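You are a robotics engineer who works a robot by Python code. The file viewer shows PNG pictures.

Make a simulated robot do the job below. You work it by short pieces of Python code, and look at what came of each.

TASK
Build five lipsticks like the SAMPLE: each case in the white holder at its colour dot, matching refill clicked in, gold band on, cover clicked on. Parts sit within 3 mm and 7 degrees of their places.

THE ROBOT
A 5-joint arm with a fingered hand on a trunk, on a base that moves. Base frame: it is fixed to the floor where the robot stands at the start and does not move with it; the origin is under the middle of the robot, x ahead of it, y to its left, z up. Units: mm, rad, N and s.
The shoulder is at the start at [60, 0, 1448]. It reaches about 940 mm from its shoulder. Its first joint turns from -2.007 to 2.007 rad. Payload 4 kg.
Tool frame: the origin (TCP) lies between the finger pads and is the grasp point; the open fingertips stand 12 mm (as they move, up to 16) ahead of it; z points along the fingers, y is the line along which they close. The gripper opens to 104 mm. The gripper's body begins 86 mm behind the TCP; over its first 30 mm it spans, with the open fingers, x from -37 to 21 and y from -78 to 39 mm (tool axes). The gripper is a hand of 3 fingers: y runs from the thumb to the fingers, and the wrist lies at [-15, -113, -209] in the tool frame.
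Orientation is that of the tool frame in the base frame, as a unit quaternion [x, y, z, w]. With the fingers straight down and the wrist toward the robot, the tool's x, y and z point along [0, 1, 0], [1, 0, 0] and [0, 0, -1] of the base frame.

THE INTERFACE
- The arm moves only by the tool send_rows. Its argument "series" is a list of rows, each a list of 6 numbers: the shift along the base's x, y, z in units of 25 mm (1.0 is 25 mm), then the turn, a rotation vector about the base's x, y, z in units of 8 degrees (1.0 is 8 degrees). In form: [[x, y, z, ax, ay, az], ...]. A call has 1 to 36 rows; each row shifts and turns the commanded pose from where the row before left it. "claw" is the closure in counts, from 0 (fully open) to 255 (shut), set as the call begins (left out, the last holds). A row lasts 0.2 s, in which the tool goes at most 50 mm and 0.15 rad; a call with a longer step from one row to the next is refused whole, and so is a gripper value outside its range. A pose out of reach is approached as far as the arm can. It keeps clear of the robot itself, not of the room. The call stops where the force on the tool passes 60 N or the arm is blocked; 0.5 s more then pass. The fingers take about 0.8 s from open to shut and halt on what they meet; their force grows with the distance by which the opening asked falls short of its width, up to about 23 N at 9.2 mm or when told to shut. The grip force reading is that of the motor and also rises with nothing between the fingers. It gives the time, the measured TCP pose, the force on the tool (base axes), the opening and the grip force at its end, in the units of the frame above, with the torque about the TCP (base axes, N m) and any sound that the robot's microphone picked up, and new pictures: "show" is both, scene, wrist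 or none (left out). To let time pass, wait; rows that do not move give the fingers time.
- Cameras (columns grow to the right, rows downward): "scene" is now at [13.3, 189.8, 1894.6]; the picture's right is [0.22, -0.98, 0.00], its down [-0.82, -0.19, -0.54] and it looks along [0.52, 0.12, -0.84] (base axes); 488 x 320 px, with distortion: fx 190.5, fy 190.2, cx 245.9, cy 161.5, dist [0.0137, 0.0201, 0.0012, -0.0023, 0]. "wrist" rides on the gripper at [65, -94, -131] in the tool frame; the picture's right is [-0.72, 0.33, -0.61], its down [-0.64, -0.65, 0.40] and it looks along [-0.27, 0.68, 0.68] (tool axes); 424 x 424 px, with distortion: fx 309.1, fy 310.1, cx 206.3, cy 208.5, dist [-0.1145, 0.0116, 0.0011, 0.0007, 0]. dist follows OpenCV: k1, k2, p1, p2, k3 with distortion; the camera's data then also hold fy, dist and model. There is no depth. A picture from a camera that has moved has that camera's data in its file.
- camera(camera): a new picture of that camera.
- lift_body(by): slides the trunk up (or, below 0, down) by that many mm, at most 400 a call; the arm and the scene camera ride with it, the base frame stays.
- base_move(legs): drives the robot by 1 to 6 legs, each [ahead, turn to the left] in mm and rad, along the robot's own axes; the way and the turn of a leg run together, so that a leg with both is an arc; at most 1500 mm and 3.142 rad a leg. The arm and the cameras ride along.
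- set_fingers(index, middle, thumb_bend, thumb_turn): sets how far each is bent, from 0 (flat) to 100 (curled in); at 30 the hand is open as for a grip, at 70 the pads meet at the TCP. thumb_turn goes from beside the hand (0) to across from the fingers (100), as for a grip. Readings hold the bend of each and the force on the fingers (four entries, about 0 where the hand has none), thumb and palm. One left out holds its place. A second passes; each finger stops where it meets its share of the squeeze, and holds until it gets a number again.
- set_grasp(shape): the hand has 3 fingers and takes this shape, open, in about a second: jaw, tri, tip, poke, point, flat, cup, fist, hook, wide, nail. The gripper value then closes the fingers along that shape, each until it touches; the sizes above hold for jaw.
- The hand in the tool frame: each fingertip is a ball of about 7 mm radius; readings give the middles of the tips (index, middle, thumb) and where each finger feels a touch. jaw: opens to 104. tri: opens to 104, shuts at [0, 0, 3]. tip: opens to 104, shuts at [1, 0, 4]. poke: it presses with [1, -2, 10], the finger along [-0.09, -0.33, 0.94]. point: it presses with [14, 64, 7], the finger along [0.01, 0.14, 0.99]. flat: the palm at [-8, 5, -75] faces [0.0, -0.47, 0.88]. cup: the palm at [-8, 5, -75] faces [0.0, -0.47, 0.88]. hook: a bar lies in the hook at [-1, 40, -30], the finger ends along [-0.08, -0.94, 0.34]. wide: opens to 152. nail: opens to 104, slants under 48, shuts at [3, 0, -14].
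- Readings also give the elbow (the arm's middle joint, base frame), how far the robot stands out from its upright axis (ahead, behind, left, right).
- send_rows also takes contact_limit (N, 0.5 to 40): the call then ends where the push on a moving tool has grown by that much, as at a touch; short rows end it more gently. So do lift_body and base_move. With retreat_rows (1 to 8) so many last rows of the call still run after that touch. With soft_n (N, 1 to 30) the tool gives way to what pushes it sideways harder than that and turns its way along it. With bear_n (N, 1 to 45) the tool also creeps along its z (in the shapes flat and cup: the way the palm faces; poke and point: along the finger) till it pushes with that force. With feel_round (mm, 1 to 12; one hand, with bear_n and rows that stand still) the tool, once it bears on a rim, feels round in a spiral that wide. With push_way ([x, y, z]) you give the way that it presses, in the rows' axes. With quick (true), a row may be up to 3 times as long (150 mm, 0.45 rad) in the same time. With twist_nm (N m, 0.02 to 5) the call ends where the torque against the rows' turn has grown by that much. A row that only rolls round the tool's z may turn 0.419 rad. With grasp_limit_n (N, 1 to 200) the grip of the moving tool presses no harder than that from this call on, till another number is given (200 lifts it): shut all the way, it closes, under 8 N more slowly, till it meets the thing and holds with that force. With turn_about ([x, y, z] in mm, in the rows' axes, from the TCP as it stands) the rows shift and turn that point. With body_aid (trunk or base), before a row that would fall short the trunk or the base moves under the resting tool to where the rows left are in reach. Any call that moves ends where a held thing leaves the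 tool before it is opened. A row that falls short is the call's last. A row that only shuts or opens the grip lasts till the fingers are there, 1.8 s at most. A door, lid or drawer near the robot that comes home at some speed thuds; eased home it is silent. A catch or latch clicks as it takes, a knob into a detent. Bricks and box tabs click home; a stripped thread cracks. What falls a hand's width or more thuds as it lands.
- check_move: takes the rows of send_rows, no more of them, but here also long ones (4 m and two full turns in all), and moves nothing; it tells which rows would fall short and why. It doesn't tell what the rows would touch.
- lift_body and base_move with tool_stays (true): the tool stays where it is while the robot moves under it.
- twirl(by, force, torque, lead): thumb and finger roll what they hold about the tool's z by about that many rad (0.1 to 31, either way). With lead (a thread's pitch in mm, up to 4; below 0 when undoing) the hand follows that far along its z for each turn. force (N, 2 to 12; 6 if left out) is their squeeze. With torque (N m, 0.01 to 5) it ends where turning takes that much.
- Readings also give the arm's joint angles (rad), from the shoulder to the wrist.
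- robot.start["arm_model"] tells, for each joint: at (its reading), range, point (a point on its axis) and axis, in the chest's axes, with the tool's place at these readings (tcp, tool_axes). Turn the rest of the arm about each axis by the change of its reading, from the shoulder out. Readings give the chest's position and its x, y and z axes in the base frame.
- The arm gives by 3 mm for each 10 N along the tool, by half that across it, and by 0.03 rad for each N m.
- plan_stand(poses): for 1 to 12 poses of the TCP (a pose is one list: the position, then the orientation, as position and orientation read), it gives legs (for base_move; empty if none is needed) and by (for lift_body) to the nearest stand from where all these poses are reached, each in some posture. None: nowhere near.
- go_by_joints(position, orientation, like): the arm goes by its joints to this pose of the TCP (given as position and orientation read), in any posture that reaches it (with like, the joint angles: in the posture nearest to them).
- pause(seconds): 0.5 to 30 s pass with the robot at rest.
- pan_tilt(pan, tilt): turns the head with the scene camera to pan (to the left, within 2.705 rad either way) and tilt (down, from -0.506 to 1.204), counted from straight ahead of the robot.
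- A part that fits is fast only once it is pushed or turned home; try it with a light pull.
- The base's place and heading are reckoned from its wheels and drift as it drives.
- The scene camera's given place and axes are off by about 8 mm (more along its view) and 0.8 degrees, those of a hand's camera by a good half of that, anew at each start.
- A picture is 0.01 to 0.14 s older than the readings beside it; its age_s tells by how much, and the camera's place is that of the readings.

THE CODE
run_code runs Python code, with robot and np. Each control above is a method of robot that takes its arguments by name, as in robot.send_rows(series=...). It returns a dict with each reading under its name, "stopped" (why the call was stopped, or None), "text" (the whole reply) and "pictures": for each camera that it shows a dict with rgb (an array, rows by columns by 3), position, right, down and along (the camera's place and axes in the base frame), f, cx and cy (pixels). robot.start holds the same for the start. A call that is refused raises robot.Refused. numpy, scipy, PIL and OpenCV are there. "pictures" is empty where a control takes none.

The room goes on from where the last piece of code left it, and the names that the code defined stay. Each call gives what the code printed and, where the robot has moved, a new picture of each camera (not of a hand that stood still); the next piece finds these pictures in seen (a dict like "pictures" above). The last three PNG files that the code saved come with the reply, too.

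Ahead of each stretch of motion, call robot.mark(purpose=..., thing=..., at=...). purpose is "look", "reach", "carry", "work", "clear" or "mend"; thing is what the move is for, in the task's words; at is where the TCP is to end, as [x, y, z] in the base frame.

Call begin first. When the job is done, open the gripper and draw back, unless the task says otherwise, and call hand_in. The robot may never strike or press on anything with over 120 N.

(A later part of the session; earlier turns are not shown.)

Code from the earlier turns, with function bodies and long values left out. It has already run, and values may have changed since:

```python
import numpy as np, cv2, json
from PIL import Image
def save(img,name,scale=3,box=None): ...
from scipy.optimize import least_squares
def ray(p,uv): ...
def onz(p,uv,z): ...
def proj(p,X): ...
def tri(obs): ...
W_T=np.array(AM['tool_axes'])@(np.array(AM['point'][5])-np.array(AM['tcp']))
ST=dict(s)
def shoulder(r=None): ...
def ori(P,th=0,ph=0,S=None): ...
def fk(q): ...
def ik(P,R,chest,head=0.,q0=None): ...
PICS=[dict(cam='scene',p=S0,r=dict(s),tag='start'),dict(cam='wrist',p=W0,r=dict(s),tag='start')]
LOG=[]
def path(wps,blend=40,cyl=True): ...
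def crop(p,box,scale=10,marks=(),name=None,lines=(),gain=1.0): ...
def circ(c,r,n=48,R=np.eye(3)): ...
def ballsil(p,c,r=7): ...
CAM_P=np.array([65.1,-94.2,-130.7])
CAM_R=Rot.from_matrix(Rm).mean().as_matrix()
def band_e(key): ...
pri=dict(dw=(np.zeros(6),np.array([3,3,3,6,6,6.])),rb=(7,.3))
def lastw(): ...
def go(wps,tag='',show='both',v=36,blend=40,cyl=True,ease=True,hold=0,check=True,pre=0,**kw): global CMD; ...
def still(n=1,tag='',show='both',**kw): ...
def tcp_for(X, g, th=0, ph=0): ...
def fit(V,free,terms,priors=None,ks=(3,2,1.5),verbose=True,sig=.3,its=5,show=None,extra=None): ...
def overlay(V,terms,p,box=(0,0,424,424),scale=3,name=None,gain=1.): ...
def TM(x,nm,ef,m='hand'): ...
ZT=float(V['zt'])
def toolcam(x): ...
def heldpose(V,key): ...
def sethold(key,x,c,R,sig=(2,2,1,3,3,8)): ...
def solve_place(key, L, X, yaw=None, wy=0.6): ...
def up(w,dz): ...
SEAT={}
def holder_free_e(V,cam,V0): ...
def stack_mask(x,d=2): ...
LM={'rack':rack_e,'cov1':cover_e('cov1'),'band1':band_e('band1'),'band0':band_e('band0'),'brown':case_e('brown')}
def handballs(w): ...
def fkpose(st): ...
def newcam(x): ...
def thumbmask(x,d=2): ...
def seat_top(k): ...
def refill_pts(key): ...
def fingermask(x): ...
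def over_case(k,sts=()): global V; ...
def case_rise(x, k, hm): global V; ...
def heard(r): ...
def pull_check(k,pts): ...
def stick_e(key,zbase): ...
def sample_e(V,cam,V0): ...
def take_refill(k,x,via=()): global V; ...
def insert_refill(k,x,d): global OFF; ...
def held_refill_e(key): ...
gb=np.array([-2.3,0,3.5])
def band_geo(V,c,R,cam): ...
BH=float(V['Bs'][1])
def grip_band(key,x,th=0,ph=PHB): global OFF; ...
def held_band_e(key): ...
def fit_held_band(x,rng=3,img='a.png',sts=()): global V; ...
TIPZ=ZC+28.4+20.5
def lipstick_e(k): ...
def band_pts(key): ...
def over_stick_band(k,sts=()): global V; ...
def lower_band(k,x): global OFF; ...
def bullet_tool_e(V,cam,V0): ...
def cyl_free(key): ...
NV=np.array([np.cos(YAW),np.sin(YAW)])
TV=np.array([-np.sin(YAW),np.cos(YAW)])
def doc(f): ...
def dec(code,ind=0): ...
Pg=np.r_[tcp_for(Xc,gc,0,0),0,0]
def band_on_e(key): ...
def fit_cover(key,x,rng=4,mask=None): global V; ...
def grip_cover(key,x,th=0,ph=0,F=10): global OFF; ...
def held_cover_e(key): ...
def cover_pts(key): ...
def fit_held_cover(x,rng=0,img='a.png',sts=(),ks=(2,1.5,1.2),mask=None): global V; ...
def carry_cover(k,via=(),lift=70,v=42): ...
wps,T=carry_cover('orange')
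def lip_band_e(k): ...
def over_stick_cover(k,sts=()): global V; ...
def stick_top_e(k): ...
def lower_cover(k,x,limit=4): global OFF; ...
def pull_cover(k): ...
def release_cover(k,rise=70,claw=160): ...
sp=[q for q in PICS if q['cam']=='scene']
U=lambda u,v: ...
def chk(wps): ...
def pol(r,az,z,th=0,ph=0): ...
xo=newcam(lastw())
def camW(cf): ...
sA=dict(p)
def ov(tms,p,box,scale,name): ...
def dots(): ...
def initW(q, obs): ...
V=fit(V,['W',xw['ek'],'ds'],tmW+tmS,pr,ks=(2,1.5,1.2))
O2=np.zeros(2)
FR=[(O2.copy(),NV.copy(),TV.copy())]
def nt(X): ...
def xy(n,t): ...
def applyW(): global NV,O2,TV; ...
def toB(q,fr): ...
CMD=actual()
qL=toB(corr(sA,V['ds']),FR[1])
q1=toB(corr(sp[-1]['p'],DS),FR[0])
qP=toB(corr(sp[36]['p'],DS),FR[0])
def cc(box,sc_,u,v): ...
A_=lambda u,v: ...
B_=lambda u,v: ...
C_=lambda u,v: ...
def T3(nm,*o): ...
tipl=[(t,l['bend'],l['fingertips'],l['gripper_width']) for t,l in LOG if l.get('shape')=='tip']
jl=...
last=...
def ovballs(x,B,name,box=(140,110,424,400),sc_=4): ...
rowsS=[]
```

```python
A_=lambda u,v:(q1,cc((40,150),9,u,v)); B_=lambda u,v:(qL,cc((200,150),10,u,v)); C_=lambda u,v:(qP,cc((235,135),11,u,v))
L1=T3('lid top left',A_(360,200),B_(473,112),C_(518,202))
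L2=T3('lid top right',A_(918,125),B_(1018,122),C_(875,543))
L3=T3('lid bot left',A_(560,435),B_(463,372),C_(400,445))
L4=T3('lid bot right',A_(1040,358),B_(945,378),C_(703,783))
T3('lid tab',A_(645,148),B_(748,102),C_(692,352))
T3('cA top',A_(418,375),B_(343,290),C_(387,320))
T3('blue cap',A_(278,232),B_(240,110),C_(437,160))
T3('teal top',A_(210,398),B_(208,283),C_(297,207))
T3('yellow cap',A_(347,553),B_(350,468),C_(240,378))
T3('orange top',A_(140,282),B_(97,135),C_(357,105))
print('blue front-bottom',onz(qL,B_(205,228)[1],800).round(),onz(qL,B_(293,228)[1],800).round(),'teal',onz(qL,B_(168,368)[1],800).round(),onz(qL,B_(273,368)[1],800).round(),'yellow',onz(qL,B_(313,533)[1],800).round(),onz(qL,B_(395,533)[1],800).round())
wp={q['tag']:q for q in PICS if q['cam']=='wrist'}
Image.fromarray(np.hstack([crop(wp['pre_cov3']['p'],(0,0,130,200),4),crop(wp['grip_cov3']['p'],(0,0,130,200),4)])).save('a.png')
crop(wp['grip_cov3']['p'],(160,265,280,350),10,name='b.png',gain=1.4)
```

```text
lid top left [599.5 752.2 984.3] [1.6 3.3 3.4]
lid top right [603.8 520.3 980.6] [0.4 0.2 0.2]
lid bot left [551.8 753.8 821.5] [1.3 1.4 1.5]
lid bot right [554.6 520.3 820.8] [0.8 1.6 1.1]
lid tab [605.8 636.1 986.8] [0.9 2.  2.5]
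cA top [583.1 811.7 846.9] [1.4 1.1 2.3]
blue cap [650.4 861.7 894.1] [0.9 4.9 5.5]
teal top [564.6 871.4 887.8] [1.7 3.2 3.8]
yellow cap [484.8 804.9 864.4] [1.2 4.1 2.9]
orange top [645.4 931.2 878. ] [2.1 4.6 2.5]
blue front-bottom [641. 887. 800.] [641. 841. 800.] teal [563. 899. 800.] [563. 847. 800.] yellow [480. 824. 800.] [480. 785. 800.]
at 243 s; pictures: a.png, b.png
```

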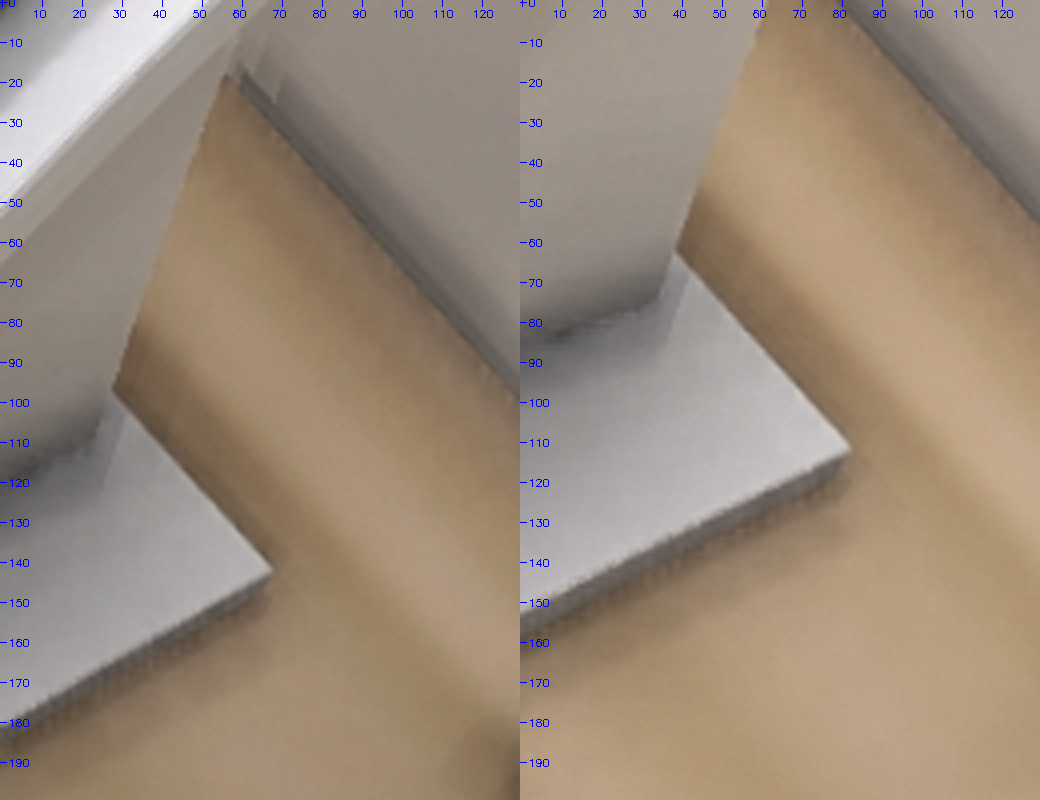

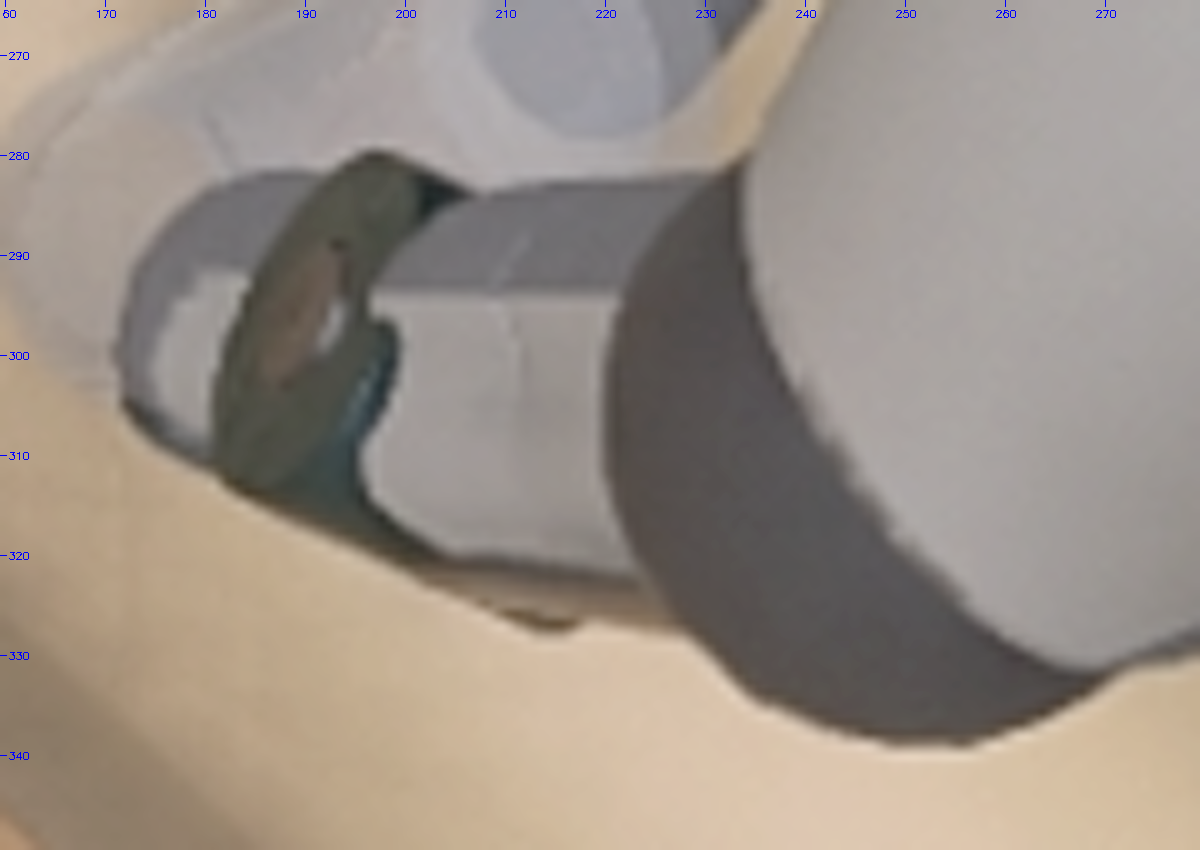

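```python
def qB(x,fr): 
    x=newcam(x); return toB(x['cf'](V),FR[fr])
qa=qB(wp['pre_cov3'],0); qb=qB(wp['grip_cov3'],0)
Xa=lambda u,v:(qa,cc((0,0),4,u,v)); Xb=lambda u,v:(qb,cc((0,0),4,u-520,v))
for z in (804,806,808): print(z,'foot corner',onz(qa,Xa(273,570)[1],z).round(1),onz(qb,Xb(851,448)[1],z).round(1),'gusset base',onz(qa,Xa(97,425)[1],z).round(1),onz(qb,Xb(658,295)[1],z).round(1),onz(qb,Xb(525,340)[1],z).round(1))
print('foot bottom',onz(qb,Xb(848,468)[1],800).round(1))
def ont(q,uv,t):
    d=ray(q,uv); P=np.array(q['position']); return P+d*(t-P[1])/d[1]
tg=onz(qb,Xb(658,295)[1],806)[1]
print('gusset back edge',ont(qa,Xa(240,30)[1],tg).round(1),ont(qb,Xb(770,5)[1],tg).round(1),ont(qa,Xa(130,340)[1],tg).round(1))
print('wall',onz(qa,Xa(235,85)[1],800).round(1),onz(qa,Xa(515,408)[1],800).round(1),onz(qb,Xb(835,5)[1],800).round(1),onz(qb,Xb(1035,235)[1],800).round(1))
```

```text
804 foot corner [819.4 224.8 804. ] [820.7 225.3 804. ] gusset base [812.2 263.8 804. ] [811.9 262.7 804. ] [787.1 262.5 804. ]
806 foot corner [817.9 224.1 806. ] [818.9 224.4 806. ] gusset base [810.8 262.7 806. ] [810.2 261.3 806. ] [785.7 261.1 806. ]
808 foot corner [816.5 223.4 808. ] [817.1 223.5 808. ] gusset base [809.4 261.6 808. ] [808.5 260.  808. ] [784.4 259.8 808. ]
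foot bottom [820.7 224.1 800. ]
gusset back edge [809.7 261.3 890.3] [811.2 261.3 860.6] [810.3 261.3 829.7]
wall [906.8 334.6 800. ] [904.  233.2 800. ] [906.7 321.7 800. ] [904.6 253.7 800. ]
at 243 s; pictures: none, as the robot has not moved
```

```python
def onx(x,uv,X):
    q=toolcam(x)(V); d=ray(q,np.array(uv,float)); P=np.array(q['position']); return (P+d*(X-P[0])/d[0]).round(1)
Image.fromarray(np.hstack([crop(wp[t]['p'],(170,120,320,300),4,gain=1.5) for t in ('look1','rel_orange')])).save('a.png')
Image.fromarray(np.hstack([crop(wp[t]['p'],(170,120,320,300),4,gain=1.5) for t in ('grip_cov3','at_brown')])).save('b.png')
for t in ('look1','rel_orange','grip_cov3','at_brown'): print(t,wp[t]['r']['fingertips'],wp[t]['r']['bend'])
save(wp['at_brown']['p']['rgb'],'c.png',2)
```

```text
look1 [[5.8, 58.8, 3.1], [-10.9, 59.6, 5.3], [0.6, -59.1, 2.0]] [30.0, 30.0, 30.0, 97.0]
rel_orange [[6.2, 26.9, 3.8], [-11.2, 26.7, 4.6], [-0.3, -27.2, 2.9]] [55.0, 55.0, 56.0, 100.0]
grip_cov3 [[6.3, 15.2, 4.2], [-10.2, 14.3, 4.7], [1.6, -15.2, 2.8]] [64.0, 64.0, 65.0, 100.0]
at_brown [[-0.2, 32.0, 4.0], [-9.0, -3.6, -47.0], [-0.6, -33.8, 3.3]] [51.0, 93.0, 51.0, 100.0]
at 243 s; pictures: a.png, b.png, c.png
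```

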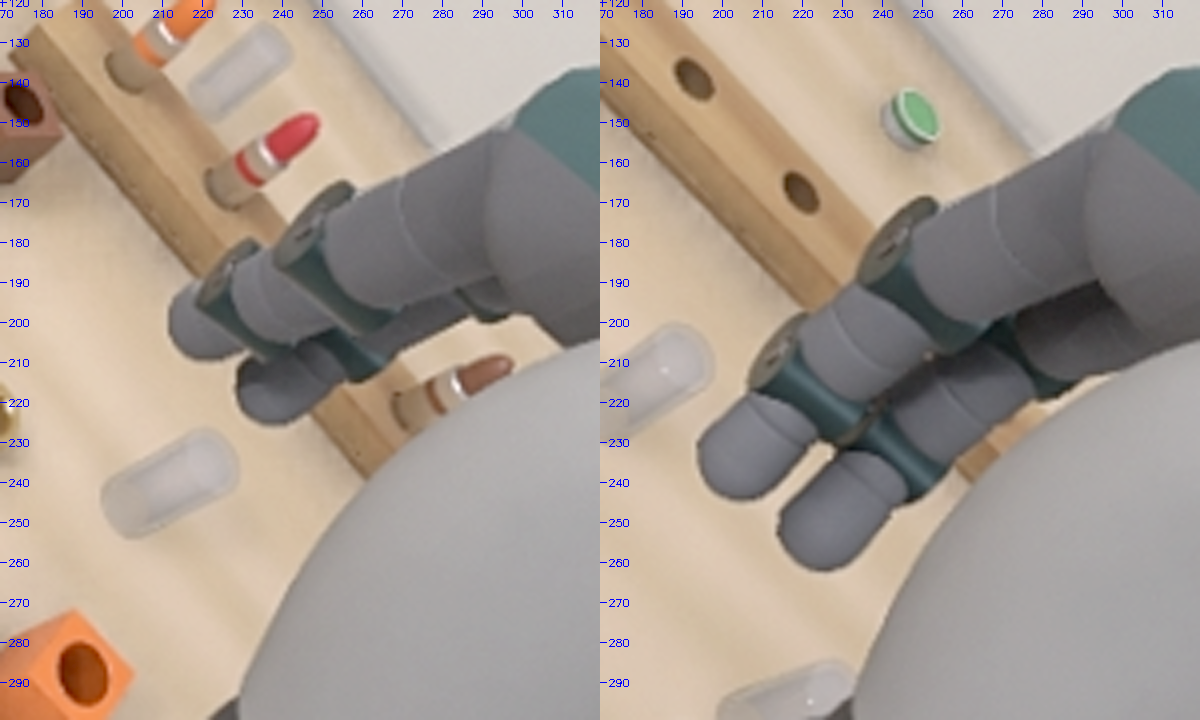

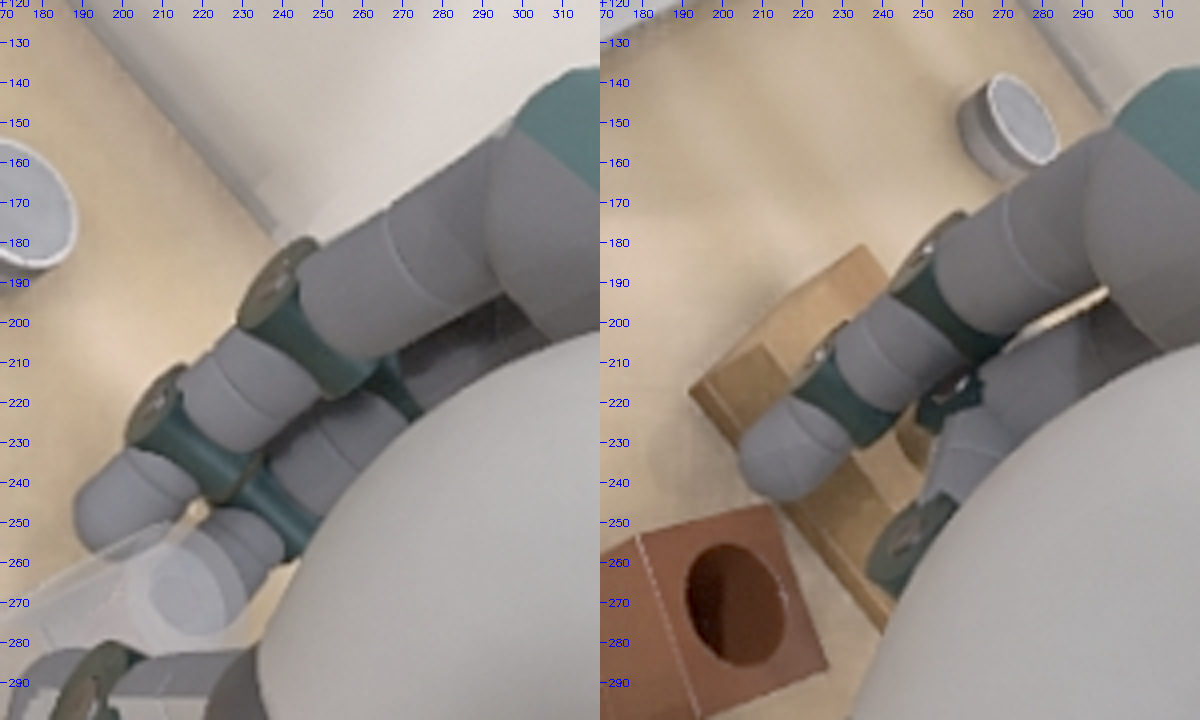

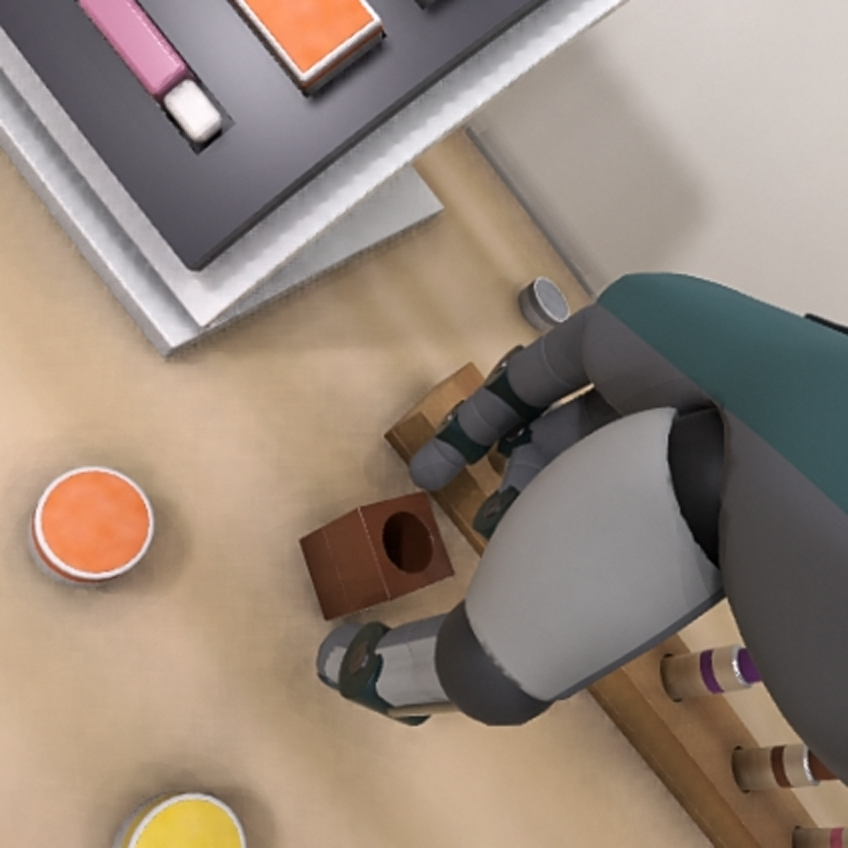

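```python
c4=lambda u,v: cc((170,120),4,u%600,v)
fo=[('look1',c4(306,236),c4(222,278)),('rel_orange',c4(888,248),c4(775,358)),('grip_cov3',c4(279,287),c4(155,410))]
qT=toolcam(wp['look1'])(V)
def fres(z,out=False):
    M=z[:3]; L=z[3:6]; e=[]; O=[]
    for j,(t,u1,u2) in enumerate(fo):
        a=z[6+3*j:9+3*j]; tip=np.array(wp[t]['r']['fingertips'][0]); P=[M[1:]]
        for i in range(3): P.append(P[-1]+L[i]*np.array([np.sin(a[i]),np.cos(a[i])]))
        xs=[M[0]+(6.1-M[0])*(p_[1]-M[2])/(3.7-M[2]) for p_ in P]
        e+=list((P[3]-tip[1:])/0.5)
        e+=list((proj(qT,np.r_[xs[1]+z[15],P[1]])[0]-u1)/0.6)+list((proj(qT,np.r_[xs[2]+z[16],P[2]])[0]-u2)/0.6)
        e.append(((a[1]-a[2])-0.7*(a[0]-a[1]))/0.15)
        O.append(([np.r_[xs[i],P[i]].round(1).tolist() for i in range(4)],np.degrees(a).round()))
    e+=list((M-[12,28,-85])/[3,4,7])+list((L-[43,26,21])/5)+[(z[15]-9.3)/.8,(z[16]-8.2)/.8]
    return O if out else np.array(e)
o=least_squares(fres,np.r_[12,28,-85,43,26,21,.4,.3,.2,.3,-.1,-.4,.2,-.3,-.6,9.3,8.2]); print(o.x[:6].round(1),o.x[15:].round(1),o.cost)
for a in fres(o.x,True): print(a)
for X in (8,9,10,11): print('thumb IP cap',X,onx(wp['grip_cov3'],(190,296),X))
print('thumb MCP',[onx(wp['grip_cov3'],(252,309),X) for X in (0,3,6)])
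```

```text
[  6.   31.3 -78.8  46.1  25.5  14.8] [8.9 6.9] 12.53520897234554
([[6.0, 31.3, -78.8], [6.1, 42.3, -34.0], [6.1, 52.0, -10.4], [6.1, 58.6, 2.7]], array([14., 22., 27.]))
([[6.0, 31.3, -78.8], [6.1, 39.0, -33.4], [6.1, 34.1, -8.3], [6.1, 26.6, 4.4]], array([ 10., -11., -30.]))
([[6.0, 31.3, -78.8], [6.1, 31.5, -32.7], [6.1, 22.8, -8.7], [6.1, 15.3, 4.0]], array([  0., -20., -31.]))
thumb IP cap 8 [  8.  -24.8 -14.2]
thumb IP cap 9 [  9.  -26.  -16.2]
thumb IP cap 10 [ 10.  -27.1 -18.2]
thumb IP cap 11 [ 11.  -28.3 -20.2]
thumb MCP [array([  0. , -33.9, -48.9]), array([  3. , -36.6, -52.5]), array([  6. , -39.2, -56.2])]
at 243 s; pictures: none, as the robot has not moved
```

```python
from scipy.optimize import brentq
from functools import lru_cache
def chain(M,L,tip,k=0.7):
    d=np.array(tip[1:])-M[1:]; D=np.linalg.norm(d)
    def end(b):
        a=np.array([0,-b,-b*(1+k)]); return np.array([(L*np.sin(a)).sum(),(L*np.cos(a)).sum()])
    b=0 if D>=L.sum()-1e-6 else brentq(lambda b:np.linalg.norm(end(b))-D,0,1.9)
    e=end(b); a0=np.arctan2(d[0],d[1])-np.arctan2(e[0],e[1]); a=a0+np.array([0,-b,-b*(1+k)])
    P=[np.array(M[1:],float)]
    for i in range(3): P.append(P[-1]+L[i]*np.array([np.sin(a[i]),np.cos(a[i])]))
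    P[3]=np.array(tip[1:],float); s=np.r_[0,np.cumsum(L)]/L.sum()
    return np.array([np.r_[M[0]+(tip[0]-M[0])*s[i],P[i]] for i in range(4)])
MI,LI=np.array([9.,31,-79]),np.array([46,25.5,15.5]); MM,LM_=np.array([-18.,31,-79]),np.array([52,30,16.])
def caps(a,b,ra,rb,n): return [np.r_[np.array(a)+(np.array(b)-np.array(a))*s,ra+(rb-ra)*s] for s in np.linspace(0,1,n)]
def hand2(tips,names=False):
    B=[];N=[]
    for nm,M,L,t in (('index',MI,LI,tips[0]),('middle',MM,LM_,tips[1])):
        J=chain(M,L,t); b=caps(J[0],J[1],11,10.5,5)+caps(J[1],J[2],10.5,9,4)[1:]+caps(J[2],J[3],9,7.2,3)[1:]; B+=b; N+=[nm]*(len(b)-1)+[nm+'tip']
    t=np.array(tips[2],float); o=max(0,-t[1]-15)
    mcp=np.array([t[0]*.6,-37-0.27*o,-51]); ip=t*0.62+mcp*0.38+[0,-3*(1-o/45),0]
    b=caps([0,-36,-108],mcp,21,15,4)+caps(mcp,ip,13,11,3)[1:]+caps(ip,t,11,8,3)[1:]; B+=b; N+=['thumb']*(len(b)-1)+['thumbtip']
    for x_ in (-22,-8,6):
        b=caps([x_,24,-90],[x_*0.6-6,-55,-128],15,17,6); B+=b; N+=['palm']*6
    B+=caps([-15,-52,-127],W_T,27,33,5)+[np.r_[W_T,41]]; N+=['wrist']*6
    B+=[np.r_[CAM_P-8*CAM_R[:,2],22]]+caps([-10,-80,-160],CAM_P-12*CAM_R[:,2],13,13,4); N+=['cam']*5
    return (np.array(B,float),N) if names else np.array(B,float)
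def jawtips(w): h=w/2+7.7; return [[6,h,3.8],[-11,h,4.2],[0,-h,3]]
def dbox(C,lo,hi):
    q=np.maximum(np.array(lo)-C,C-np.array(hi)); return np.linalg.norm(np.maximum(q,0),axis=1)+np.minimum(q.max(1),0)
def dslab(C,a,b,t0,t1,f,bk):
    # slab along a->b in the (n,z) plane, f in front of the line, bk behind
    a=np.array(a,float); u=np.array(b)-a; L=np.linalg.norm(u); u/=L; v=np.array([u[1],-u[0]]); d=C[:,[0,2]]-a
    return dbox(np.c_[d@u,C[:,1],d@v],(0,t0,-f),(L,t1,bk))
def dcyl(C,n,t,r,z):
    a=np.hypot(C[:,0]-n,C[:,1]-t)-r; b=C[:,2]-z; return np.where((a>0)&(b>0),np.hypot(a,b),np.maximum(a,b))
def dgus(C,t):
    d=dbox(C,(660,t-3,800),(811,t+3,990)); u=np.array([162,179.])/241.4; above=(C[:,0]-643)*-u[1]+(C[:,2]-813)*u[0]; return np.maximum(d,above)
WALL=907
ROOM={'wall':lambda C:WALL-C[:,0],'bench':lambda C:dbox(C,(343,-1200,770),(915,1393,800)),
 'board':lambda C:dslab(C,(643,811),(805,992),222,484,14,8),'foot':lambda C:dbox(C,(640,223,790),(821,483,806)),'gusL':lambda C:dgus(C,445),'gusR':lambda C:dgus(C,261),
 'lid':lambda C:dslab(C,(553,815),(604,987),519,755,5,5),'palette':lambda C:dbox(C,(375,519,790),(555,755,818)),
 'cream':lambda C:dcyl(C,649,536,11,872),'teal tray':lambda C:dbox(C,(625,627,790),(808,807,826)),'applic':lambda C:dbox(C,(758,536,790),(824,549,808)),'blackpan':lambda C:dbox(C,(773,568,790),(799,594,810)),
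 'blue':lambda C:dbox(C,(638,839,790),(668,889,895)),'tealbox':lambda C:dbox(C,(553,845,790),(590,901,890)),'yellow':lambda C:dbox(C,(478,783,790),(505,826,866)),'orangejar':lambda C:dcyl(C,648,931,27,880),
 'mascara':lambda C:dcyl(C,565,935,12,905),'poster':lambda C:dslab(C,(690,805),(860,1080),965,1400,6,8),
 'holder':lambda C:dbox(C,(382,-127,790),(452,164,821.5)),'rack':lambda C:dbox(C,(697,-126,790),(739,164,821.3)),
 'sample':lambda C:dcyl(C,478,-175,13,915),'sblock':lambda C:dbox(C,(440,-215,790),(515,-135,829)),'green':lambda C:dcyl(C,456,-604,20,910)}
def room_all():
    O=dict(ROOM)
    for k,st in SEAT.items():
        n,t=nt(V['s_'+k]); O['case_'+k]=lambda C,n=n,t=t:dbox(C,(n-12.5,t-12.5,790),(n+12.5,t+12.5,840))
        O['stick_'+k]=(lambda C,n=n,t=t:dcyl(C,n,t,11,892.5)) if st>2 else (lambda C,n=n,t=t:np.minimum(dcyl(C,n,t,8,868.5),dcyl(C,n,t,6.3,888)))
    for k in FREE:
        n,t=nt(V[k]); O[k]=lambda C,n=n,t=t,k=k:dcyl(C,n,t,12,842 if k[0]=='c' else 809.6)
    return O
FREE=['cov1','cov2','cA','cov4','band0','band3','band4']
V['cA']=xy(583,812)
def toNT(C): d=C[:,:2]-O2; return np.c_[d@NV,d@TV,C[:,2]]
LU,LF=341.4,356.6
def armballs(P,R,S):
    Wp=P+R@W_T; d=Wp-S; D=np.linalg.norm(d); u=d/D; h=np.array([u[0],u[1],0]); h/=np.linalg.norm(h); v=np.cross(u,np.cross([0,0,1.],u)); v/=np.linalg.norm(v)
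    a=(D*D+LU*LU-LF*LF)/(2*D); E=S+u*a+v*np.sqrt(max(0,LU*LU-a*a))
    return np.array(caps(Wp,E,38,46,12)+caps(E,S,54,54,8)),D
def clear2(wps,tips,held=(),skip=(),blend=40,lim=20,start=None,S=None,verbose=True,cyl=True):
    S=shoulder() if S is None else S
    D=path([CMD if start is None else start]+[np.r_[a,np.zeros(5-len(a))] for a in wps],blend,cyl)[::2]
    B,N=hand2(tips,True)
    for h in held: B=np.vstack([B,h]); N=N+['held']
    N=N+['arm']*20; best={}; O=room_all()
    for d in D:
        R=ori(d[:3],d[3],d[4]); A,_=armballs(d[:3],R,S)
        C=toNT(np.vstack([d[:3]+B[:,:3]@R.T,A[:,:3]])); r=np.r_[B[:,3],A[:,3]]
        for k,f in O.items():
            if k in skip: continue
            e=f(C)-r; j=e.argmin()
            if e[j]<best.get(k,(1e9,))[0]: best[k]=(round(float(e[j]),1),N[j])
    if verbose: print('   clearance',{k:v for k,v in best.items() if v[0]<lim})
    return best
ovballs(xo,hand2(xo['r']['fingertips']),'a.png')
Pg=np.r_[tcp_for(np.r_[V['band0'],ZT+7.3],gb,0,1.0),0,1.0]; print(Pg,nt(Pg))
wps=[up(Pg,110),up(Pg,24),Pg]
clear2(wps,jawtips(38),blend=40)
print('purple pan',onz(qL,U(1088,631),808).round(),'silver',onz(qL,U(1077,596),808).round())
```

```text
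Traceback (most recent call last):
  File "code136", line 78, in <module>
    ovballs(xo,hand2(xo['r']['fingertips']),'a.png')
    ~~~~~~~^^^^^^^^^^^^^^^^^^^^^^^^^^^^^^^^^^^^^^^^^
  File "code130", line 10, in ovballs
    crop(x['p'],box,sc_,lines=L,name=name,gain=1.3)
    ~~~~^^^^^^^^^^^^^^^^^^^^^^^^^^^^^^^^^^^^^^^^^^^
  File "code12", line 10, in crop
    for a,b in zip(L[:-1],L[1:]): cv2.line(im,T(a),T(b),(0,255,255),1,cv2.LINE_AA,4)
                                  ~~~~~~~~^^^^^^^^^^^^^^^^^^^^^^^^^^^^^^^^^^^^^^^^^^
cv2.error: OpenCV(4.12.0) :-1: error: (-5:Bad argument) in function 'line'
> Overload resolution failed:
>  - Can't parse 'pt2'. Sequence item with index 0 has a wrong type
>  - Can't parse 'pt2'. Sequence item with index 0 has a wrong type
at 243 s; pictures: none, as the robot has not moved
```

```python
B,N=hand2(xo['r']['fingertips'],True)
ovballs(xo,np.array([b for b,n_ in zip(B,N) if n_ not in('cam','wrist') and (b[:3]-CAM_P)@CAM_R[:,2]>b[3]*2]),'a.png')
Pg=np.r_[tcp_for(np.r_[V['band0'],ZT+7.3],gb,0,1.0),0,1.0]; print(Pg,nt(Pg))
wps=[up(Pg,110),up(Pg,24),Pg]
clear2(wps,jawtips(38),blend=40)
print('purple pan',onz(qL,U(1088,631),808).round(),'silver',onz(qL,U(1077,596),808).round())
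```

```text
[358.56576976 375.76669628 810.80138119   0.           1.        ] [482.1 159.1]
   clearance {'bench': (-0.4, 'thumbtip'), 'holder': (8.5, 'thumb'), 'band0': (6.8, 'thumbtip')}
purple pan [451. 216. 808.] silver [506. 216. 808.]
at 243 s; pictures: a.png
```

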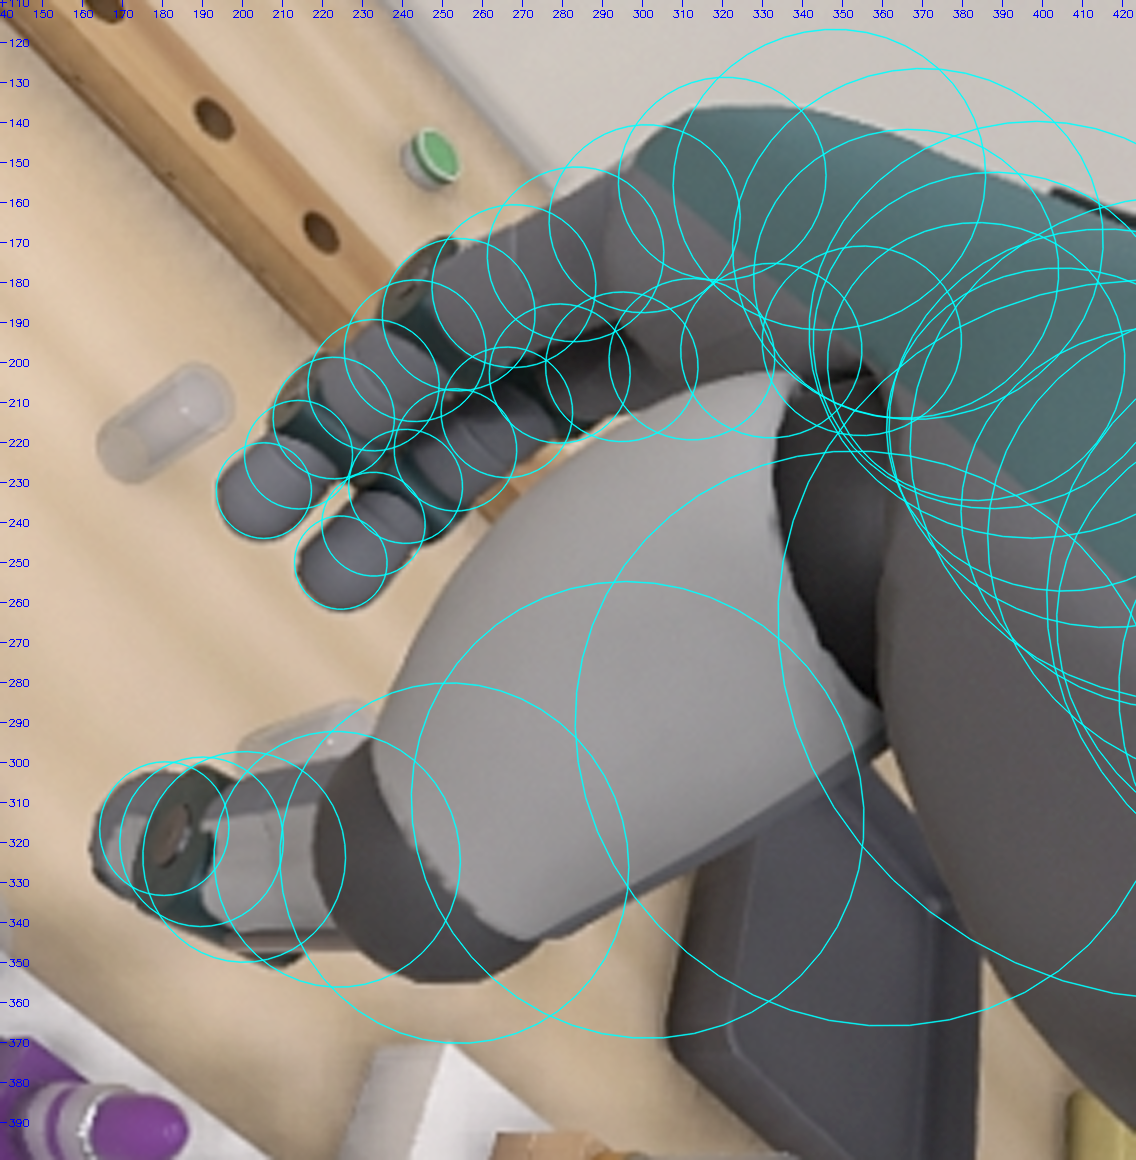

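```python
Pg=np.r_[tcp_for(np.r_[V['band0'],ZT+7.3],gb,0,0),0,0]
wps=[up(Pg,110),up(Pg,26)]
clear2(wps,jawtips(38),blend=50)
robot.mark(purpose='reach',thing='gold band for the red lipstick',at=Pg[:3].round(1).tolist())
go(wps,'pre_band0',v=42,blend=50,hold=1)
x=newcam(lastw())
LM.pop('band0',None)
def relocal(x,mask=None,holder=True,extra=(),sg=(1.5,1.5,.15),ks=(3,2,1.5)):
    # refine the model's offset W together with the picture's own error
    global V
    m=x['m']|stack_mask(x)
    if mask is not None: m=m|mask
    cf=camW(x['cf']); tm=([('H',x['p'],cf,holder_free_e,m)] if holder else [])+[(k,x['p'],cf,f,m) for k,f in list(LM.items())+list(extra)]
    pr=dict(pri); V['W']=np.zeros(3); pr['W']=(np.zeros(3),np.array(sg))
    V=fit(V,['W',x['ek']],tm,pr,ks=ks); applyW(); FR[-1]=(O2.copy(),NV.copy(),TV.copy())
relocal(x)
tm=[TM(x,'b',band_e('band0'),thumbmask(x))]
b0=V['band0'].copy(); V=fit(V,['band0'],tm,{'band0':(b0,np.array([2.,2]))},ks=(2.5,1.5,1.2)); print(V['band0']-b0)
overlay(V,tm+[TM(x,'H',holder_free_e)],x['p'],(100,220,330,424),5,'a.png')
```

```text
clearance {'holder': (13.9, 'thumbtip')}
t 245.7 P [359.8, 376.9, 837.7] th,ph [ 0.2 -0.3] yaw -16.8 F [0.3, 0.2, -0.5] M [-0.05, -0.01, 0.02] w 37.7 gf 0.0 stop None
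   cam-derived [359.2 376.3 836.5   0.2  -0.3] minus cmd [ 0.6  0.6 -0.3  0.2 -0.3]
W [ 0.44  0.15 -0.06] +- [0.57 0.54 0.07]
e78 [ 1.53  0.18 -0.73 -1.44 -0.04 -1.17] +- [0.42 0.48 0.39 0.76 0.62 0.83]
H:30/0.16 rack:79/0.08 cov1:24/0.08
band0 [358.37 373.63] +- [0.07 0.07]
b@78:30/0.22
[-0.20014723 -0.07063318]
at 246 s; pictures: scene, wrist, a.png
```

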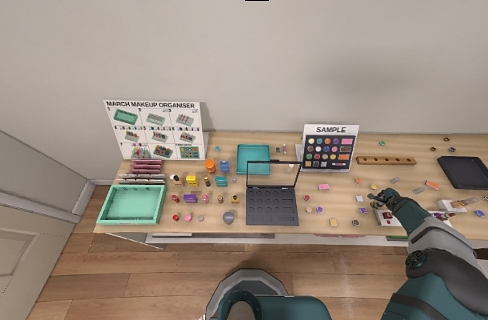

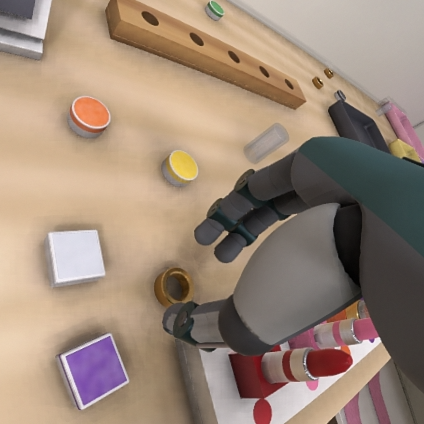

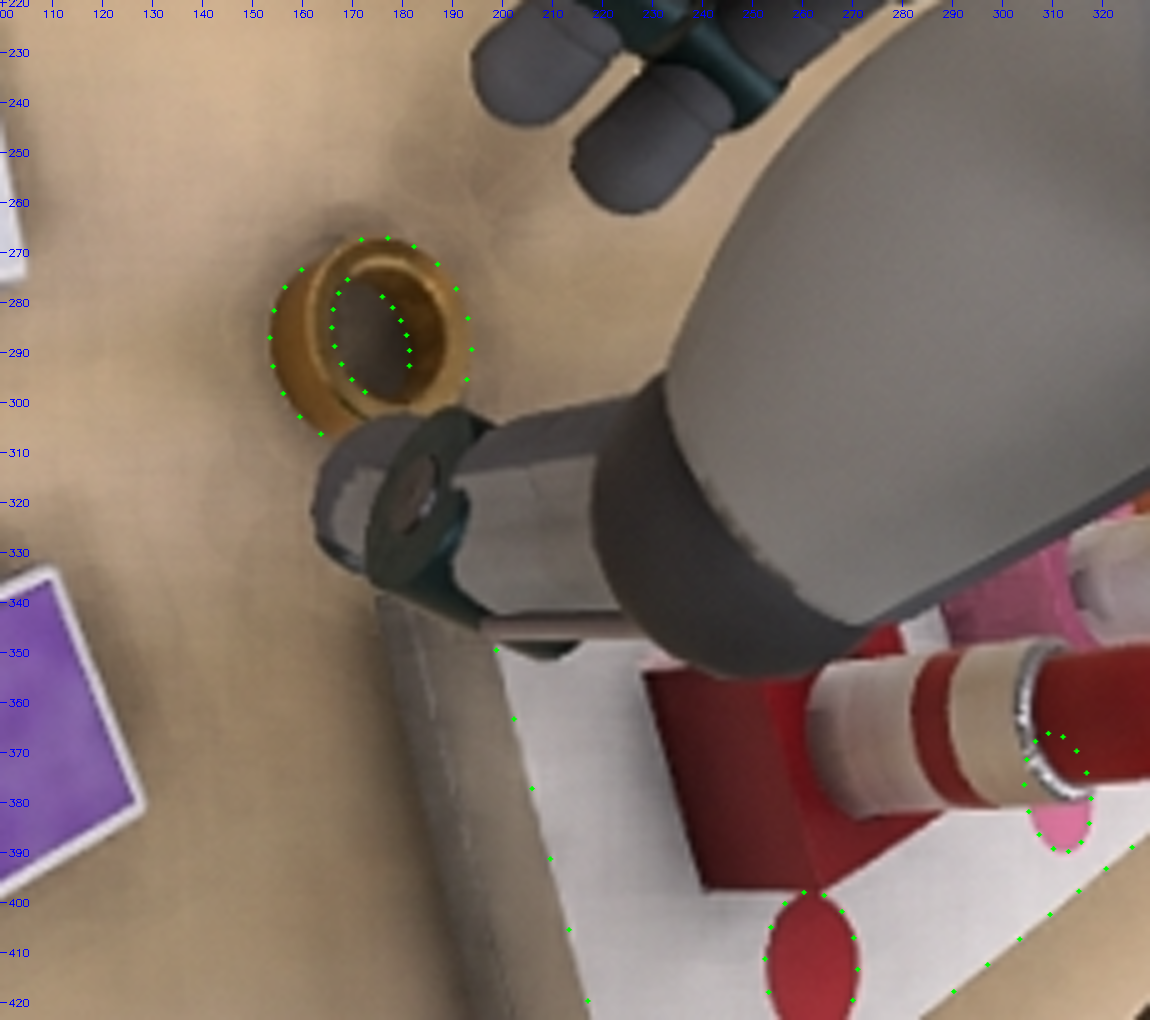

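```python
x=grip_band('band0',x,0,0)
sethold('h',x,[*V['band0'],ZT+BH],np.eye(3),sig=(2,2,.6,4,4,.001)); print(V['h'])
ht=fit_held_band(x,rng=2)
```

```text
Pg [359.  375.8 810.8] off [0.5 0.6 0.2]
t 247.7 P [360.0, 377.3, 812.2] th,ph [ 0.3 -0.2] yaw -16.8 F [-0.7, 0.2, 0.8] M [-0.02, -0.03, 0.02] w 40.0 gf 0.0 stop stopped in row 7: the force on the tool changed by as much as was asked; the commanded pose now lies on the row's line, as far along as the tool got
    ['touch: [-, [-9.4, 24.6, 12.6], -]', "stopped in row 7: the force on the tool changed by as much as was asked; the commanded pose now lies on the row's line, as far along as the tool got"]
   ff [0.0, 0.5, 0.0, 0.0, 0.0, 0.0]
   cam-derived [359.6 376.7 812.7   0.3  -0.2] minus cmd [ 1.   1.3  4.6  0.3 -0.2]
t 249.3 P [360.2, 377.3, 812.4] th,ph [ 0.3 -0.2] yaw -16.8 F [1.5, -0.5, 1.8] M [-0.01, -0.01, 0.03] w 18.5 gf 3.3 stop None
    ['mean force: [0.2, 0.18, 0.56]', 'touch: [[6.8, 6.6, 7.9], -, [-0.3, -15.6, 2.7]]']
   tips [[6.6, 10.2, 4.9], [-11.5, 14.1, 5.1], [0.9, -22.3, 3.9]] ff [1.6, 0.1, 0.0, 0.1, 0.8, 0.1] bend [67.0, 65.0, 59.0, 100.0]
   cam-derived [359.7 376.7 812.8   0.3  -0.2] minus cmd [ 1.1  1.3  0.3  0.3 -0.2]
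[-3.35472508 -0.41833265  3.68662132  0.          0.          0.        ]
   coarse h [-0.5 -2. ] 3.41
h [-4.75 -3.55  3.79 -0.01 -0.4   0.  ] +- [0.2  0.34 0.43 0.85 0.68 0.  ]
held:33/0.08
   held top [355.  373.2 809. ] lean(x,y) [0.1 0.4] yaw 0.0
at 249 s; pictures: scene, wrist, a.png
```

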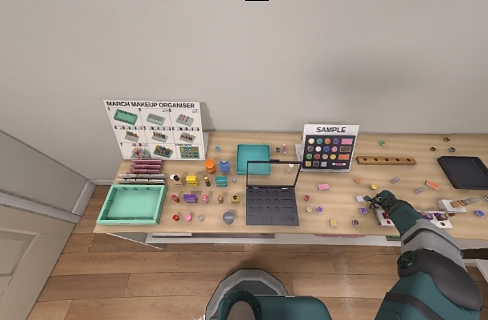

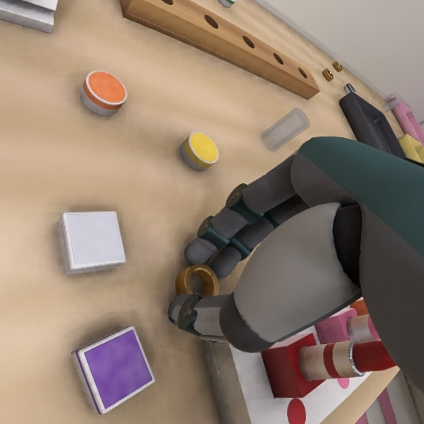

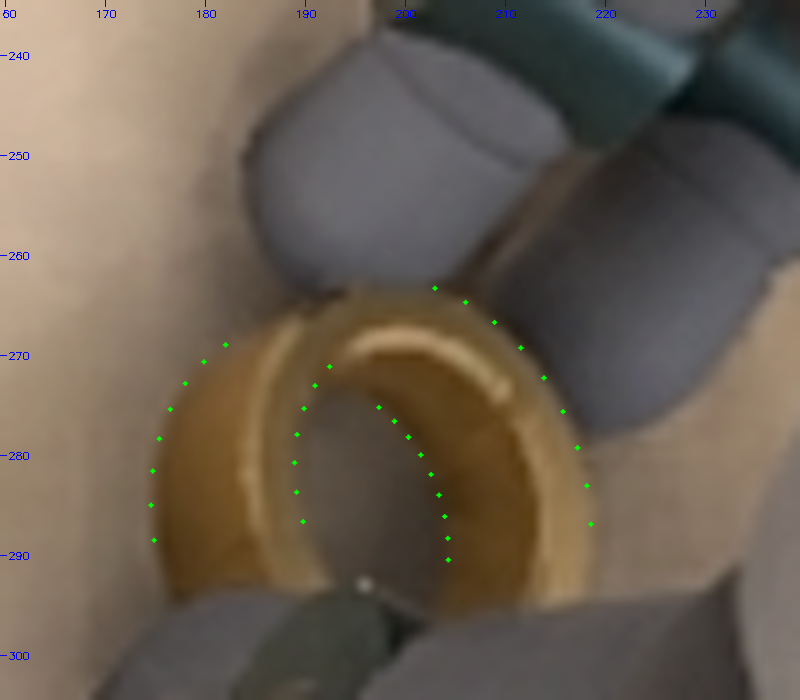

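```python
r=still(3,'grip_band0b')
x=newcam(lastw())
pri['h']=(V['h'].copy(),np.array([3,3,.8,5,5,.001]))
ht=fit_held_band(x,rng=3)
```

```text
t 250.2 P [360.0, 377.3, 812.1] th,ph [ 0.3 -0.2] yaw -16.8 F [0.3, 0.1, 0.0] M [0.02, -0.01, -0.03] w 17.4 gf 6.5 stop None
    ['mean force: [-0.09, 0.12, 0.02]', 'touch: [[3.6, 5.6, 3.8], [-10.2, 7.5, 2.4], [-1.1, -14.1, 2.3]]']
   tips [[6.6, 10.2, 4.9], [-10.7, 13.3, 3.2], [-0.2, -20.7, 3.2]] ff [3.5, 1.0, 0.0, 0.0, 4.7, 0.0] bend [68.0, 65.0, 61.0, 100.0]
   cam-derived [359.7 376.8 812.6   0.3  -0.2] minus cmd [ 1.   1.3  0.1  0.3 -0.2]
   coarse h [-0.75  0.75] 4.03
h [-5.49 -2.27  4.   -0.07 -0.43  0.  ] +- [0.23 0.36 0.49 0.81 0.67 0.  ]
held:32/0.10
   held top [355.9 372.2 808.6] lean(x,y) [0.1 0.4] yaw 0.0
at 250 s; pictures: scene, wrist, a.png
```

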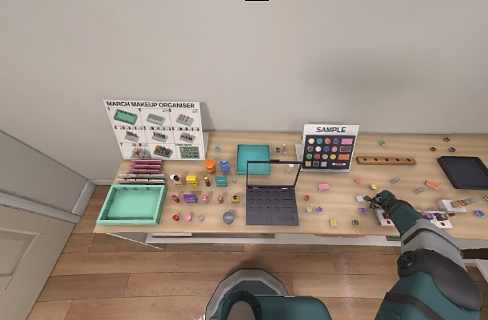

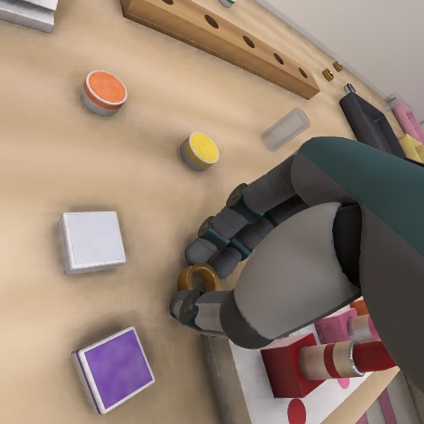

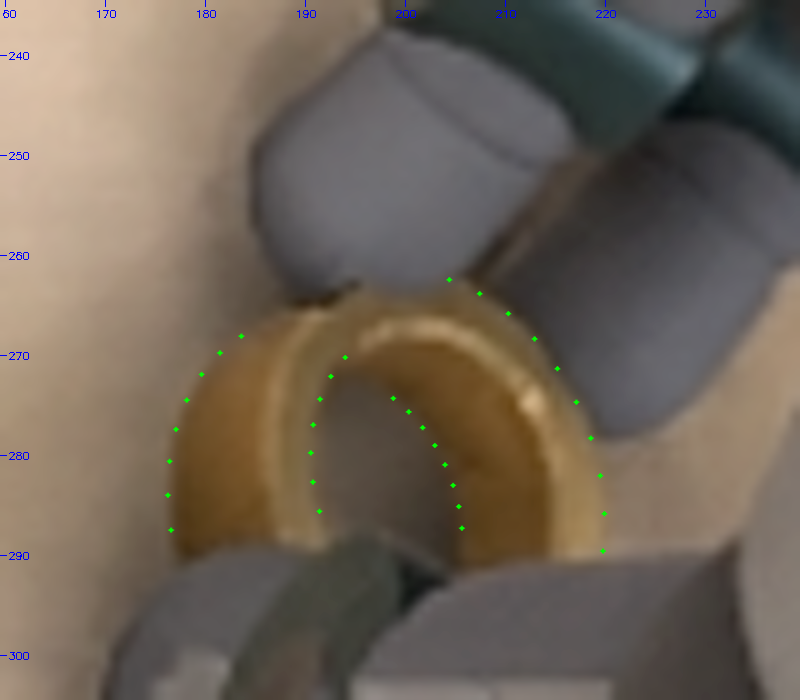

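```python
FREE.remove('band0')
def held_band_balls():
    c,R=heldpose(V,'h'); return [np.r_[p_,4.8] for p_ in circ(c-R[:,2]*BH/2,8.5,8,R)]
T=solve_place('h',BH,np.r_[V['s_red'][:2],TIPZ+2])
w1=up(CMD,T[2]+20-CMD[2])
wps=[w1,up(T,20),T]
clear2(wps,ST['fingertips'],held=held_band_balls(),blend=22,skip=('bench',))
```

```text
plan [322.7 328.  904. ] [ 0.7 -0.2] lean(x,y) [-0.  0.] yaw -5.2
   clearance {'holder': (6.9, 'thumb'), 'stick_red': (3.2, 'held')}
at 250 s; pictures: none, as the robot has not moved
```

```python
robot.mark(purpose='carry',thing='gold band onto the red lipstick',at=up(T,-51)[:3].round(1).tolist())
go(wps,'over_b_red',v=30,blend=22,hold=1)
x,d=over_stick_band('red')
print(ST['fingertips'],ST['finger forces'])
```

```text
t 252.1 P [322.9, 327.3, 904.5] th,ph [ 0.7 -0.4] yaw -22.2 F [0.2, 0.9, -0.4] M [0.0, 0.0, 0.0] w 16.3 gf 6.2 stop None
    ['touch: [[3.6, 6.3, 4.4], [-10.6, 8.8, 3.2], [-1.0, -12.9, 2.5]]']
   cam-derived [322.  327.1 904.5   0.8  -0.3] minus cmd [-0.7 -0.8  0.5  0.1 -0.1]
h [-5.98 -2.49  4.36 -3.1   0.96 -0.  ] +- [0.23 0.35 0.49 0.83 0.57 0.  ]
held:31/0.18
   held top [317.4 322.6 900.1] lean(x,y) [-3.3 -0.2] yaw -5.5
e81 [ 0.59 -0.37 -0.92  0.19 -1.67  0.07] +- [0.15 0.21 0.15 0.56 0.54 0.41]
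H@81:41/0.10 rack@81:83/0.09 cov1@81:32/0.06
   tool fit [321.9 328.2 904.7] minus cmd [-0.8  0.2  0.7]
s_red [318.76 323.98  27.38] +- [0.05 0.06 0.29]
stick@81:61/0.16
   band-axis [-1.19 -0.28 51.26] lean(x,y) [-3.3 -0.3] yaw -5.5
[[6.8, 11.5, 3.7], [-10.7, 13.3, 3.2], [-0.2, -19.3, 3.7]] [3.0, 1.4, 0.0, 0.0, 4.4, 0.0]
at 252 s; pictures: scene, wrist, a.png
```

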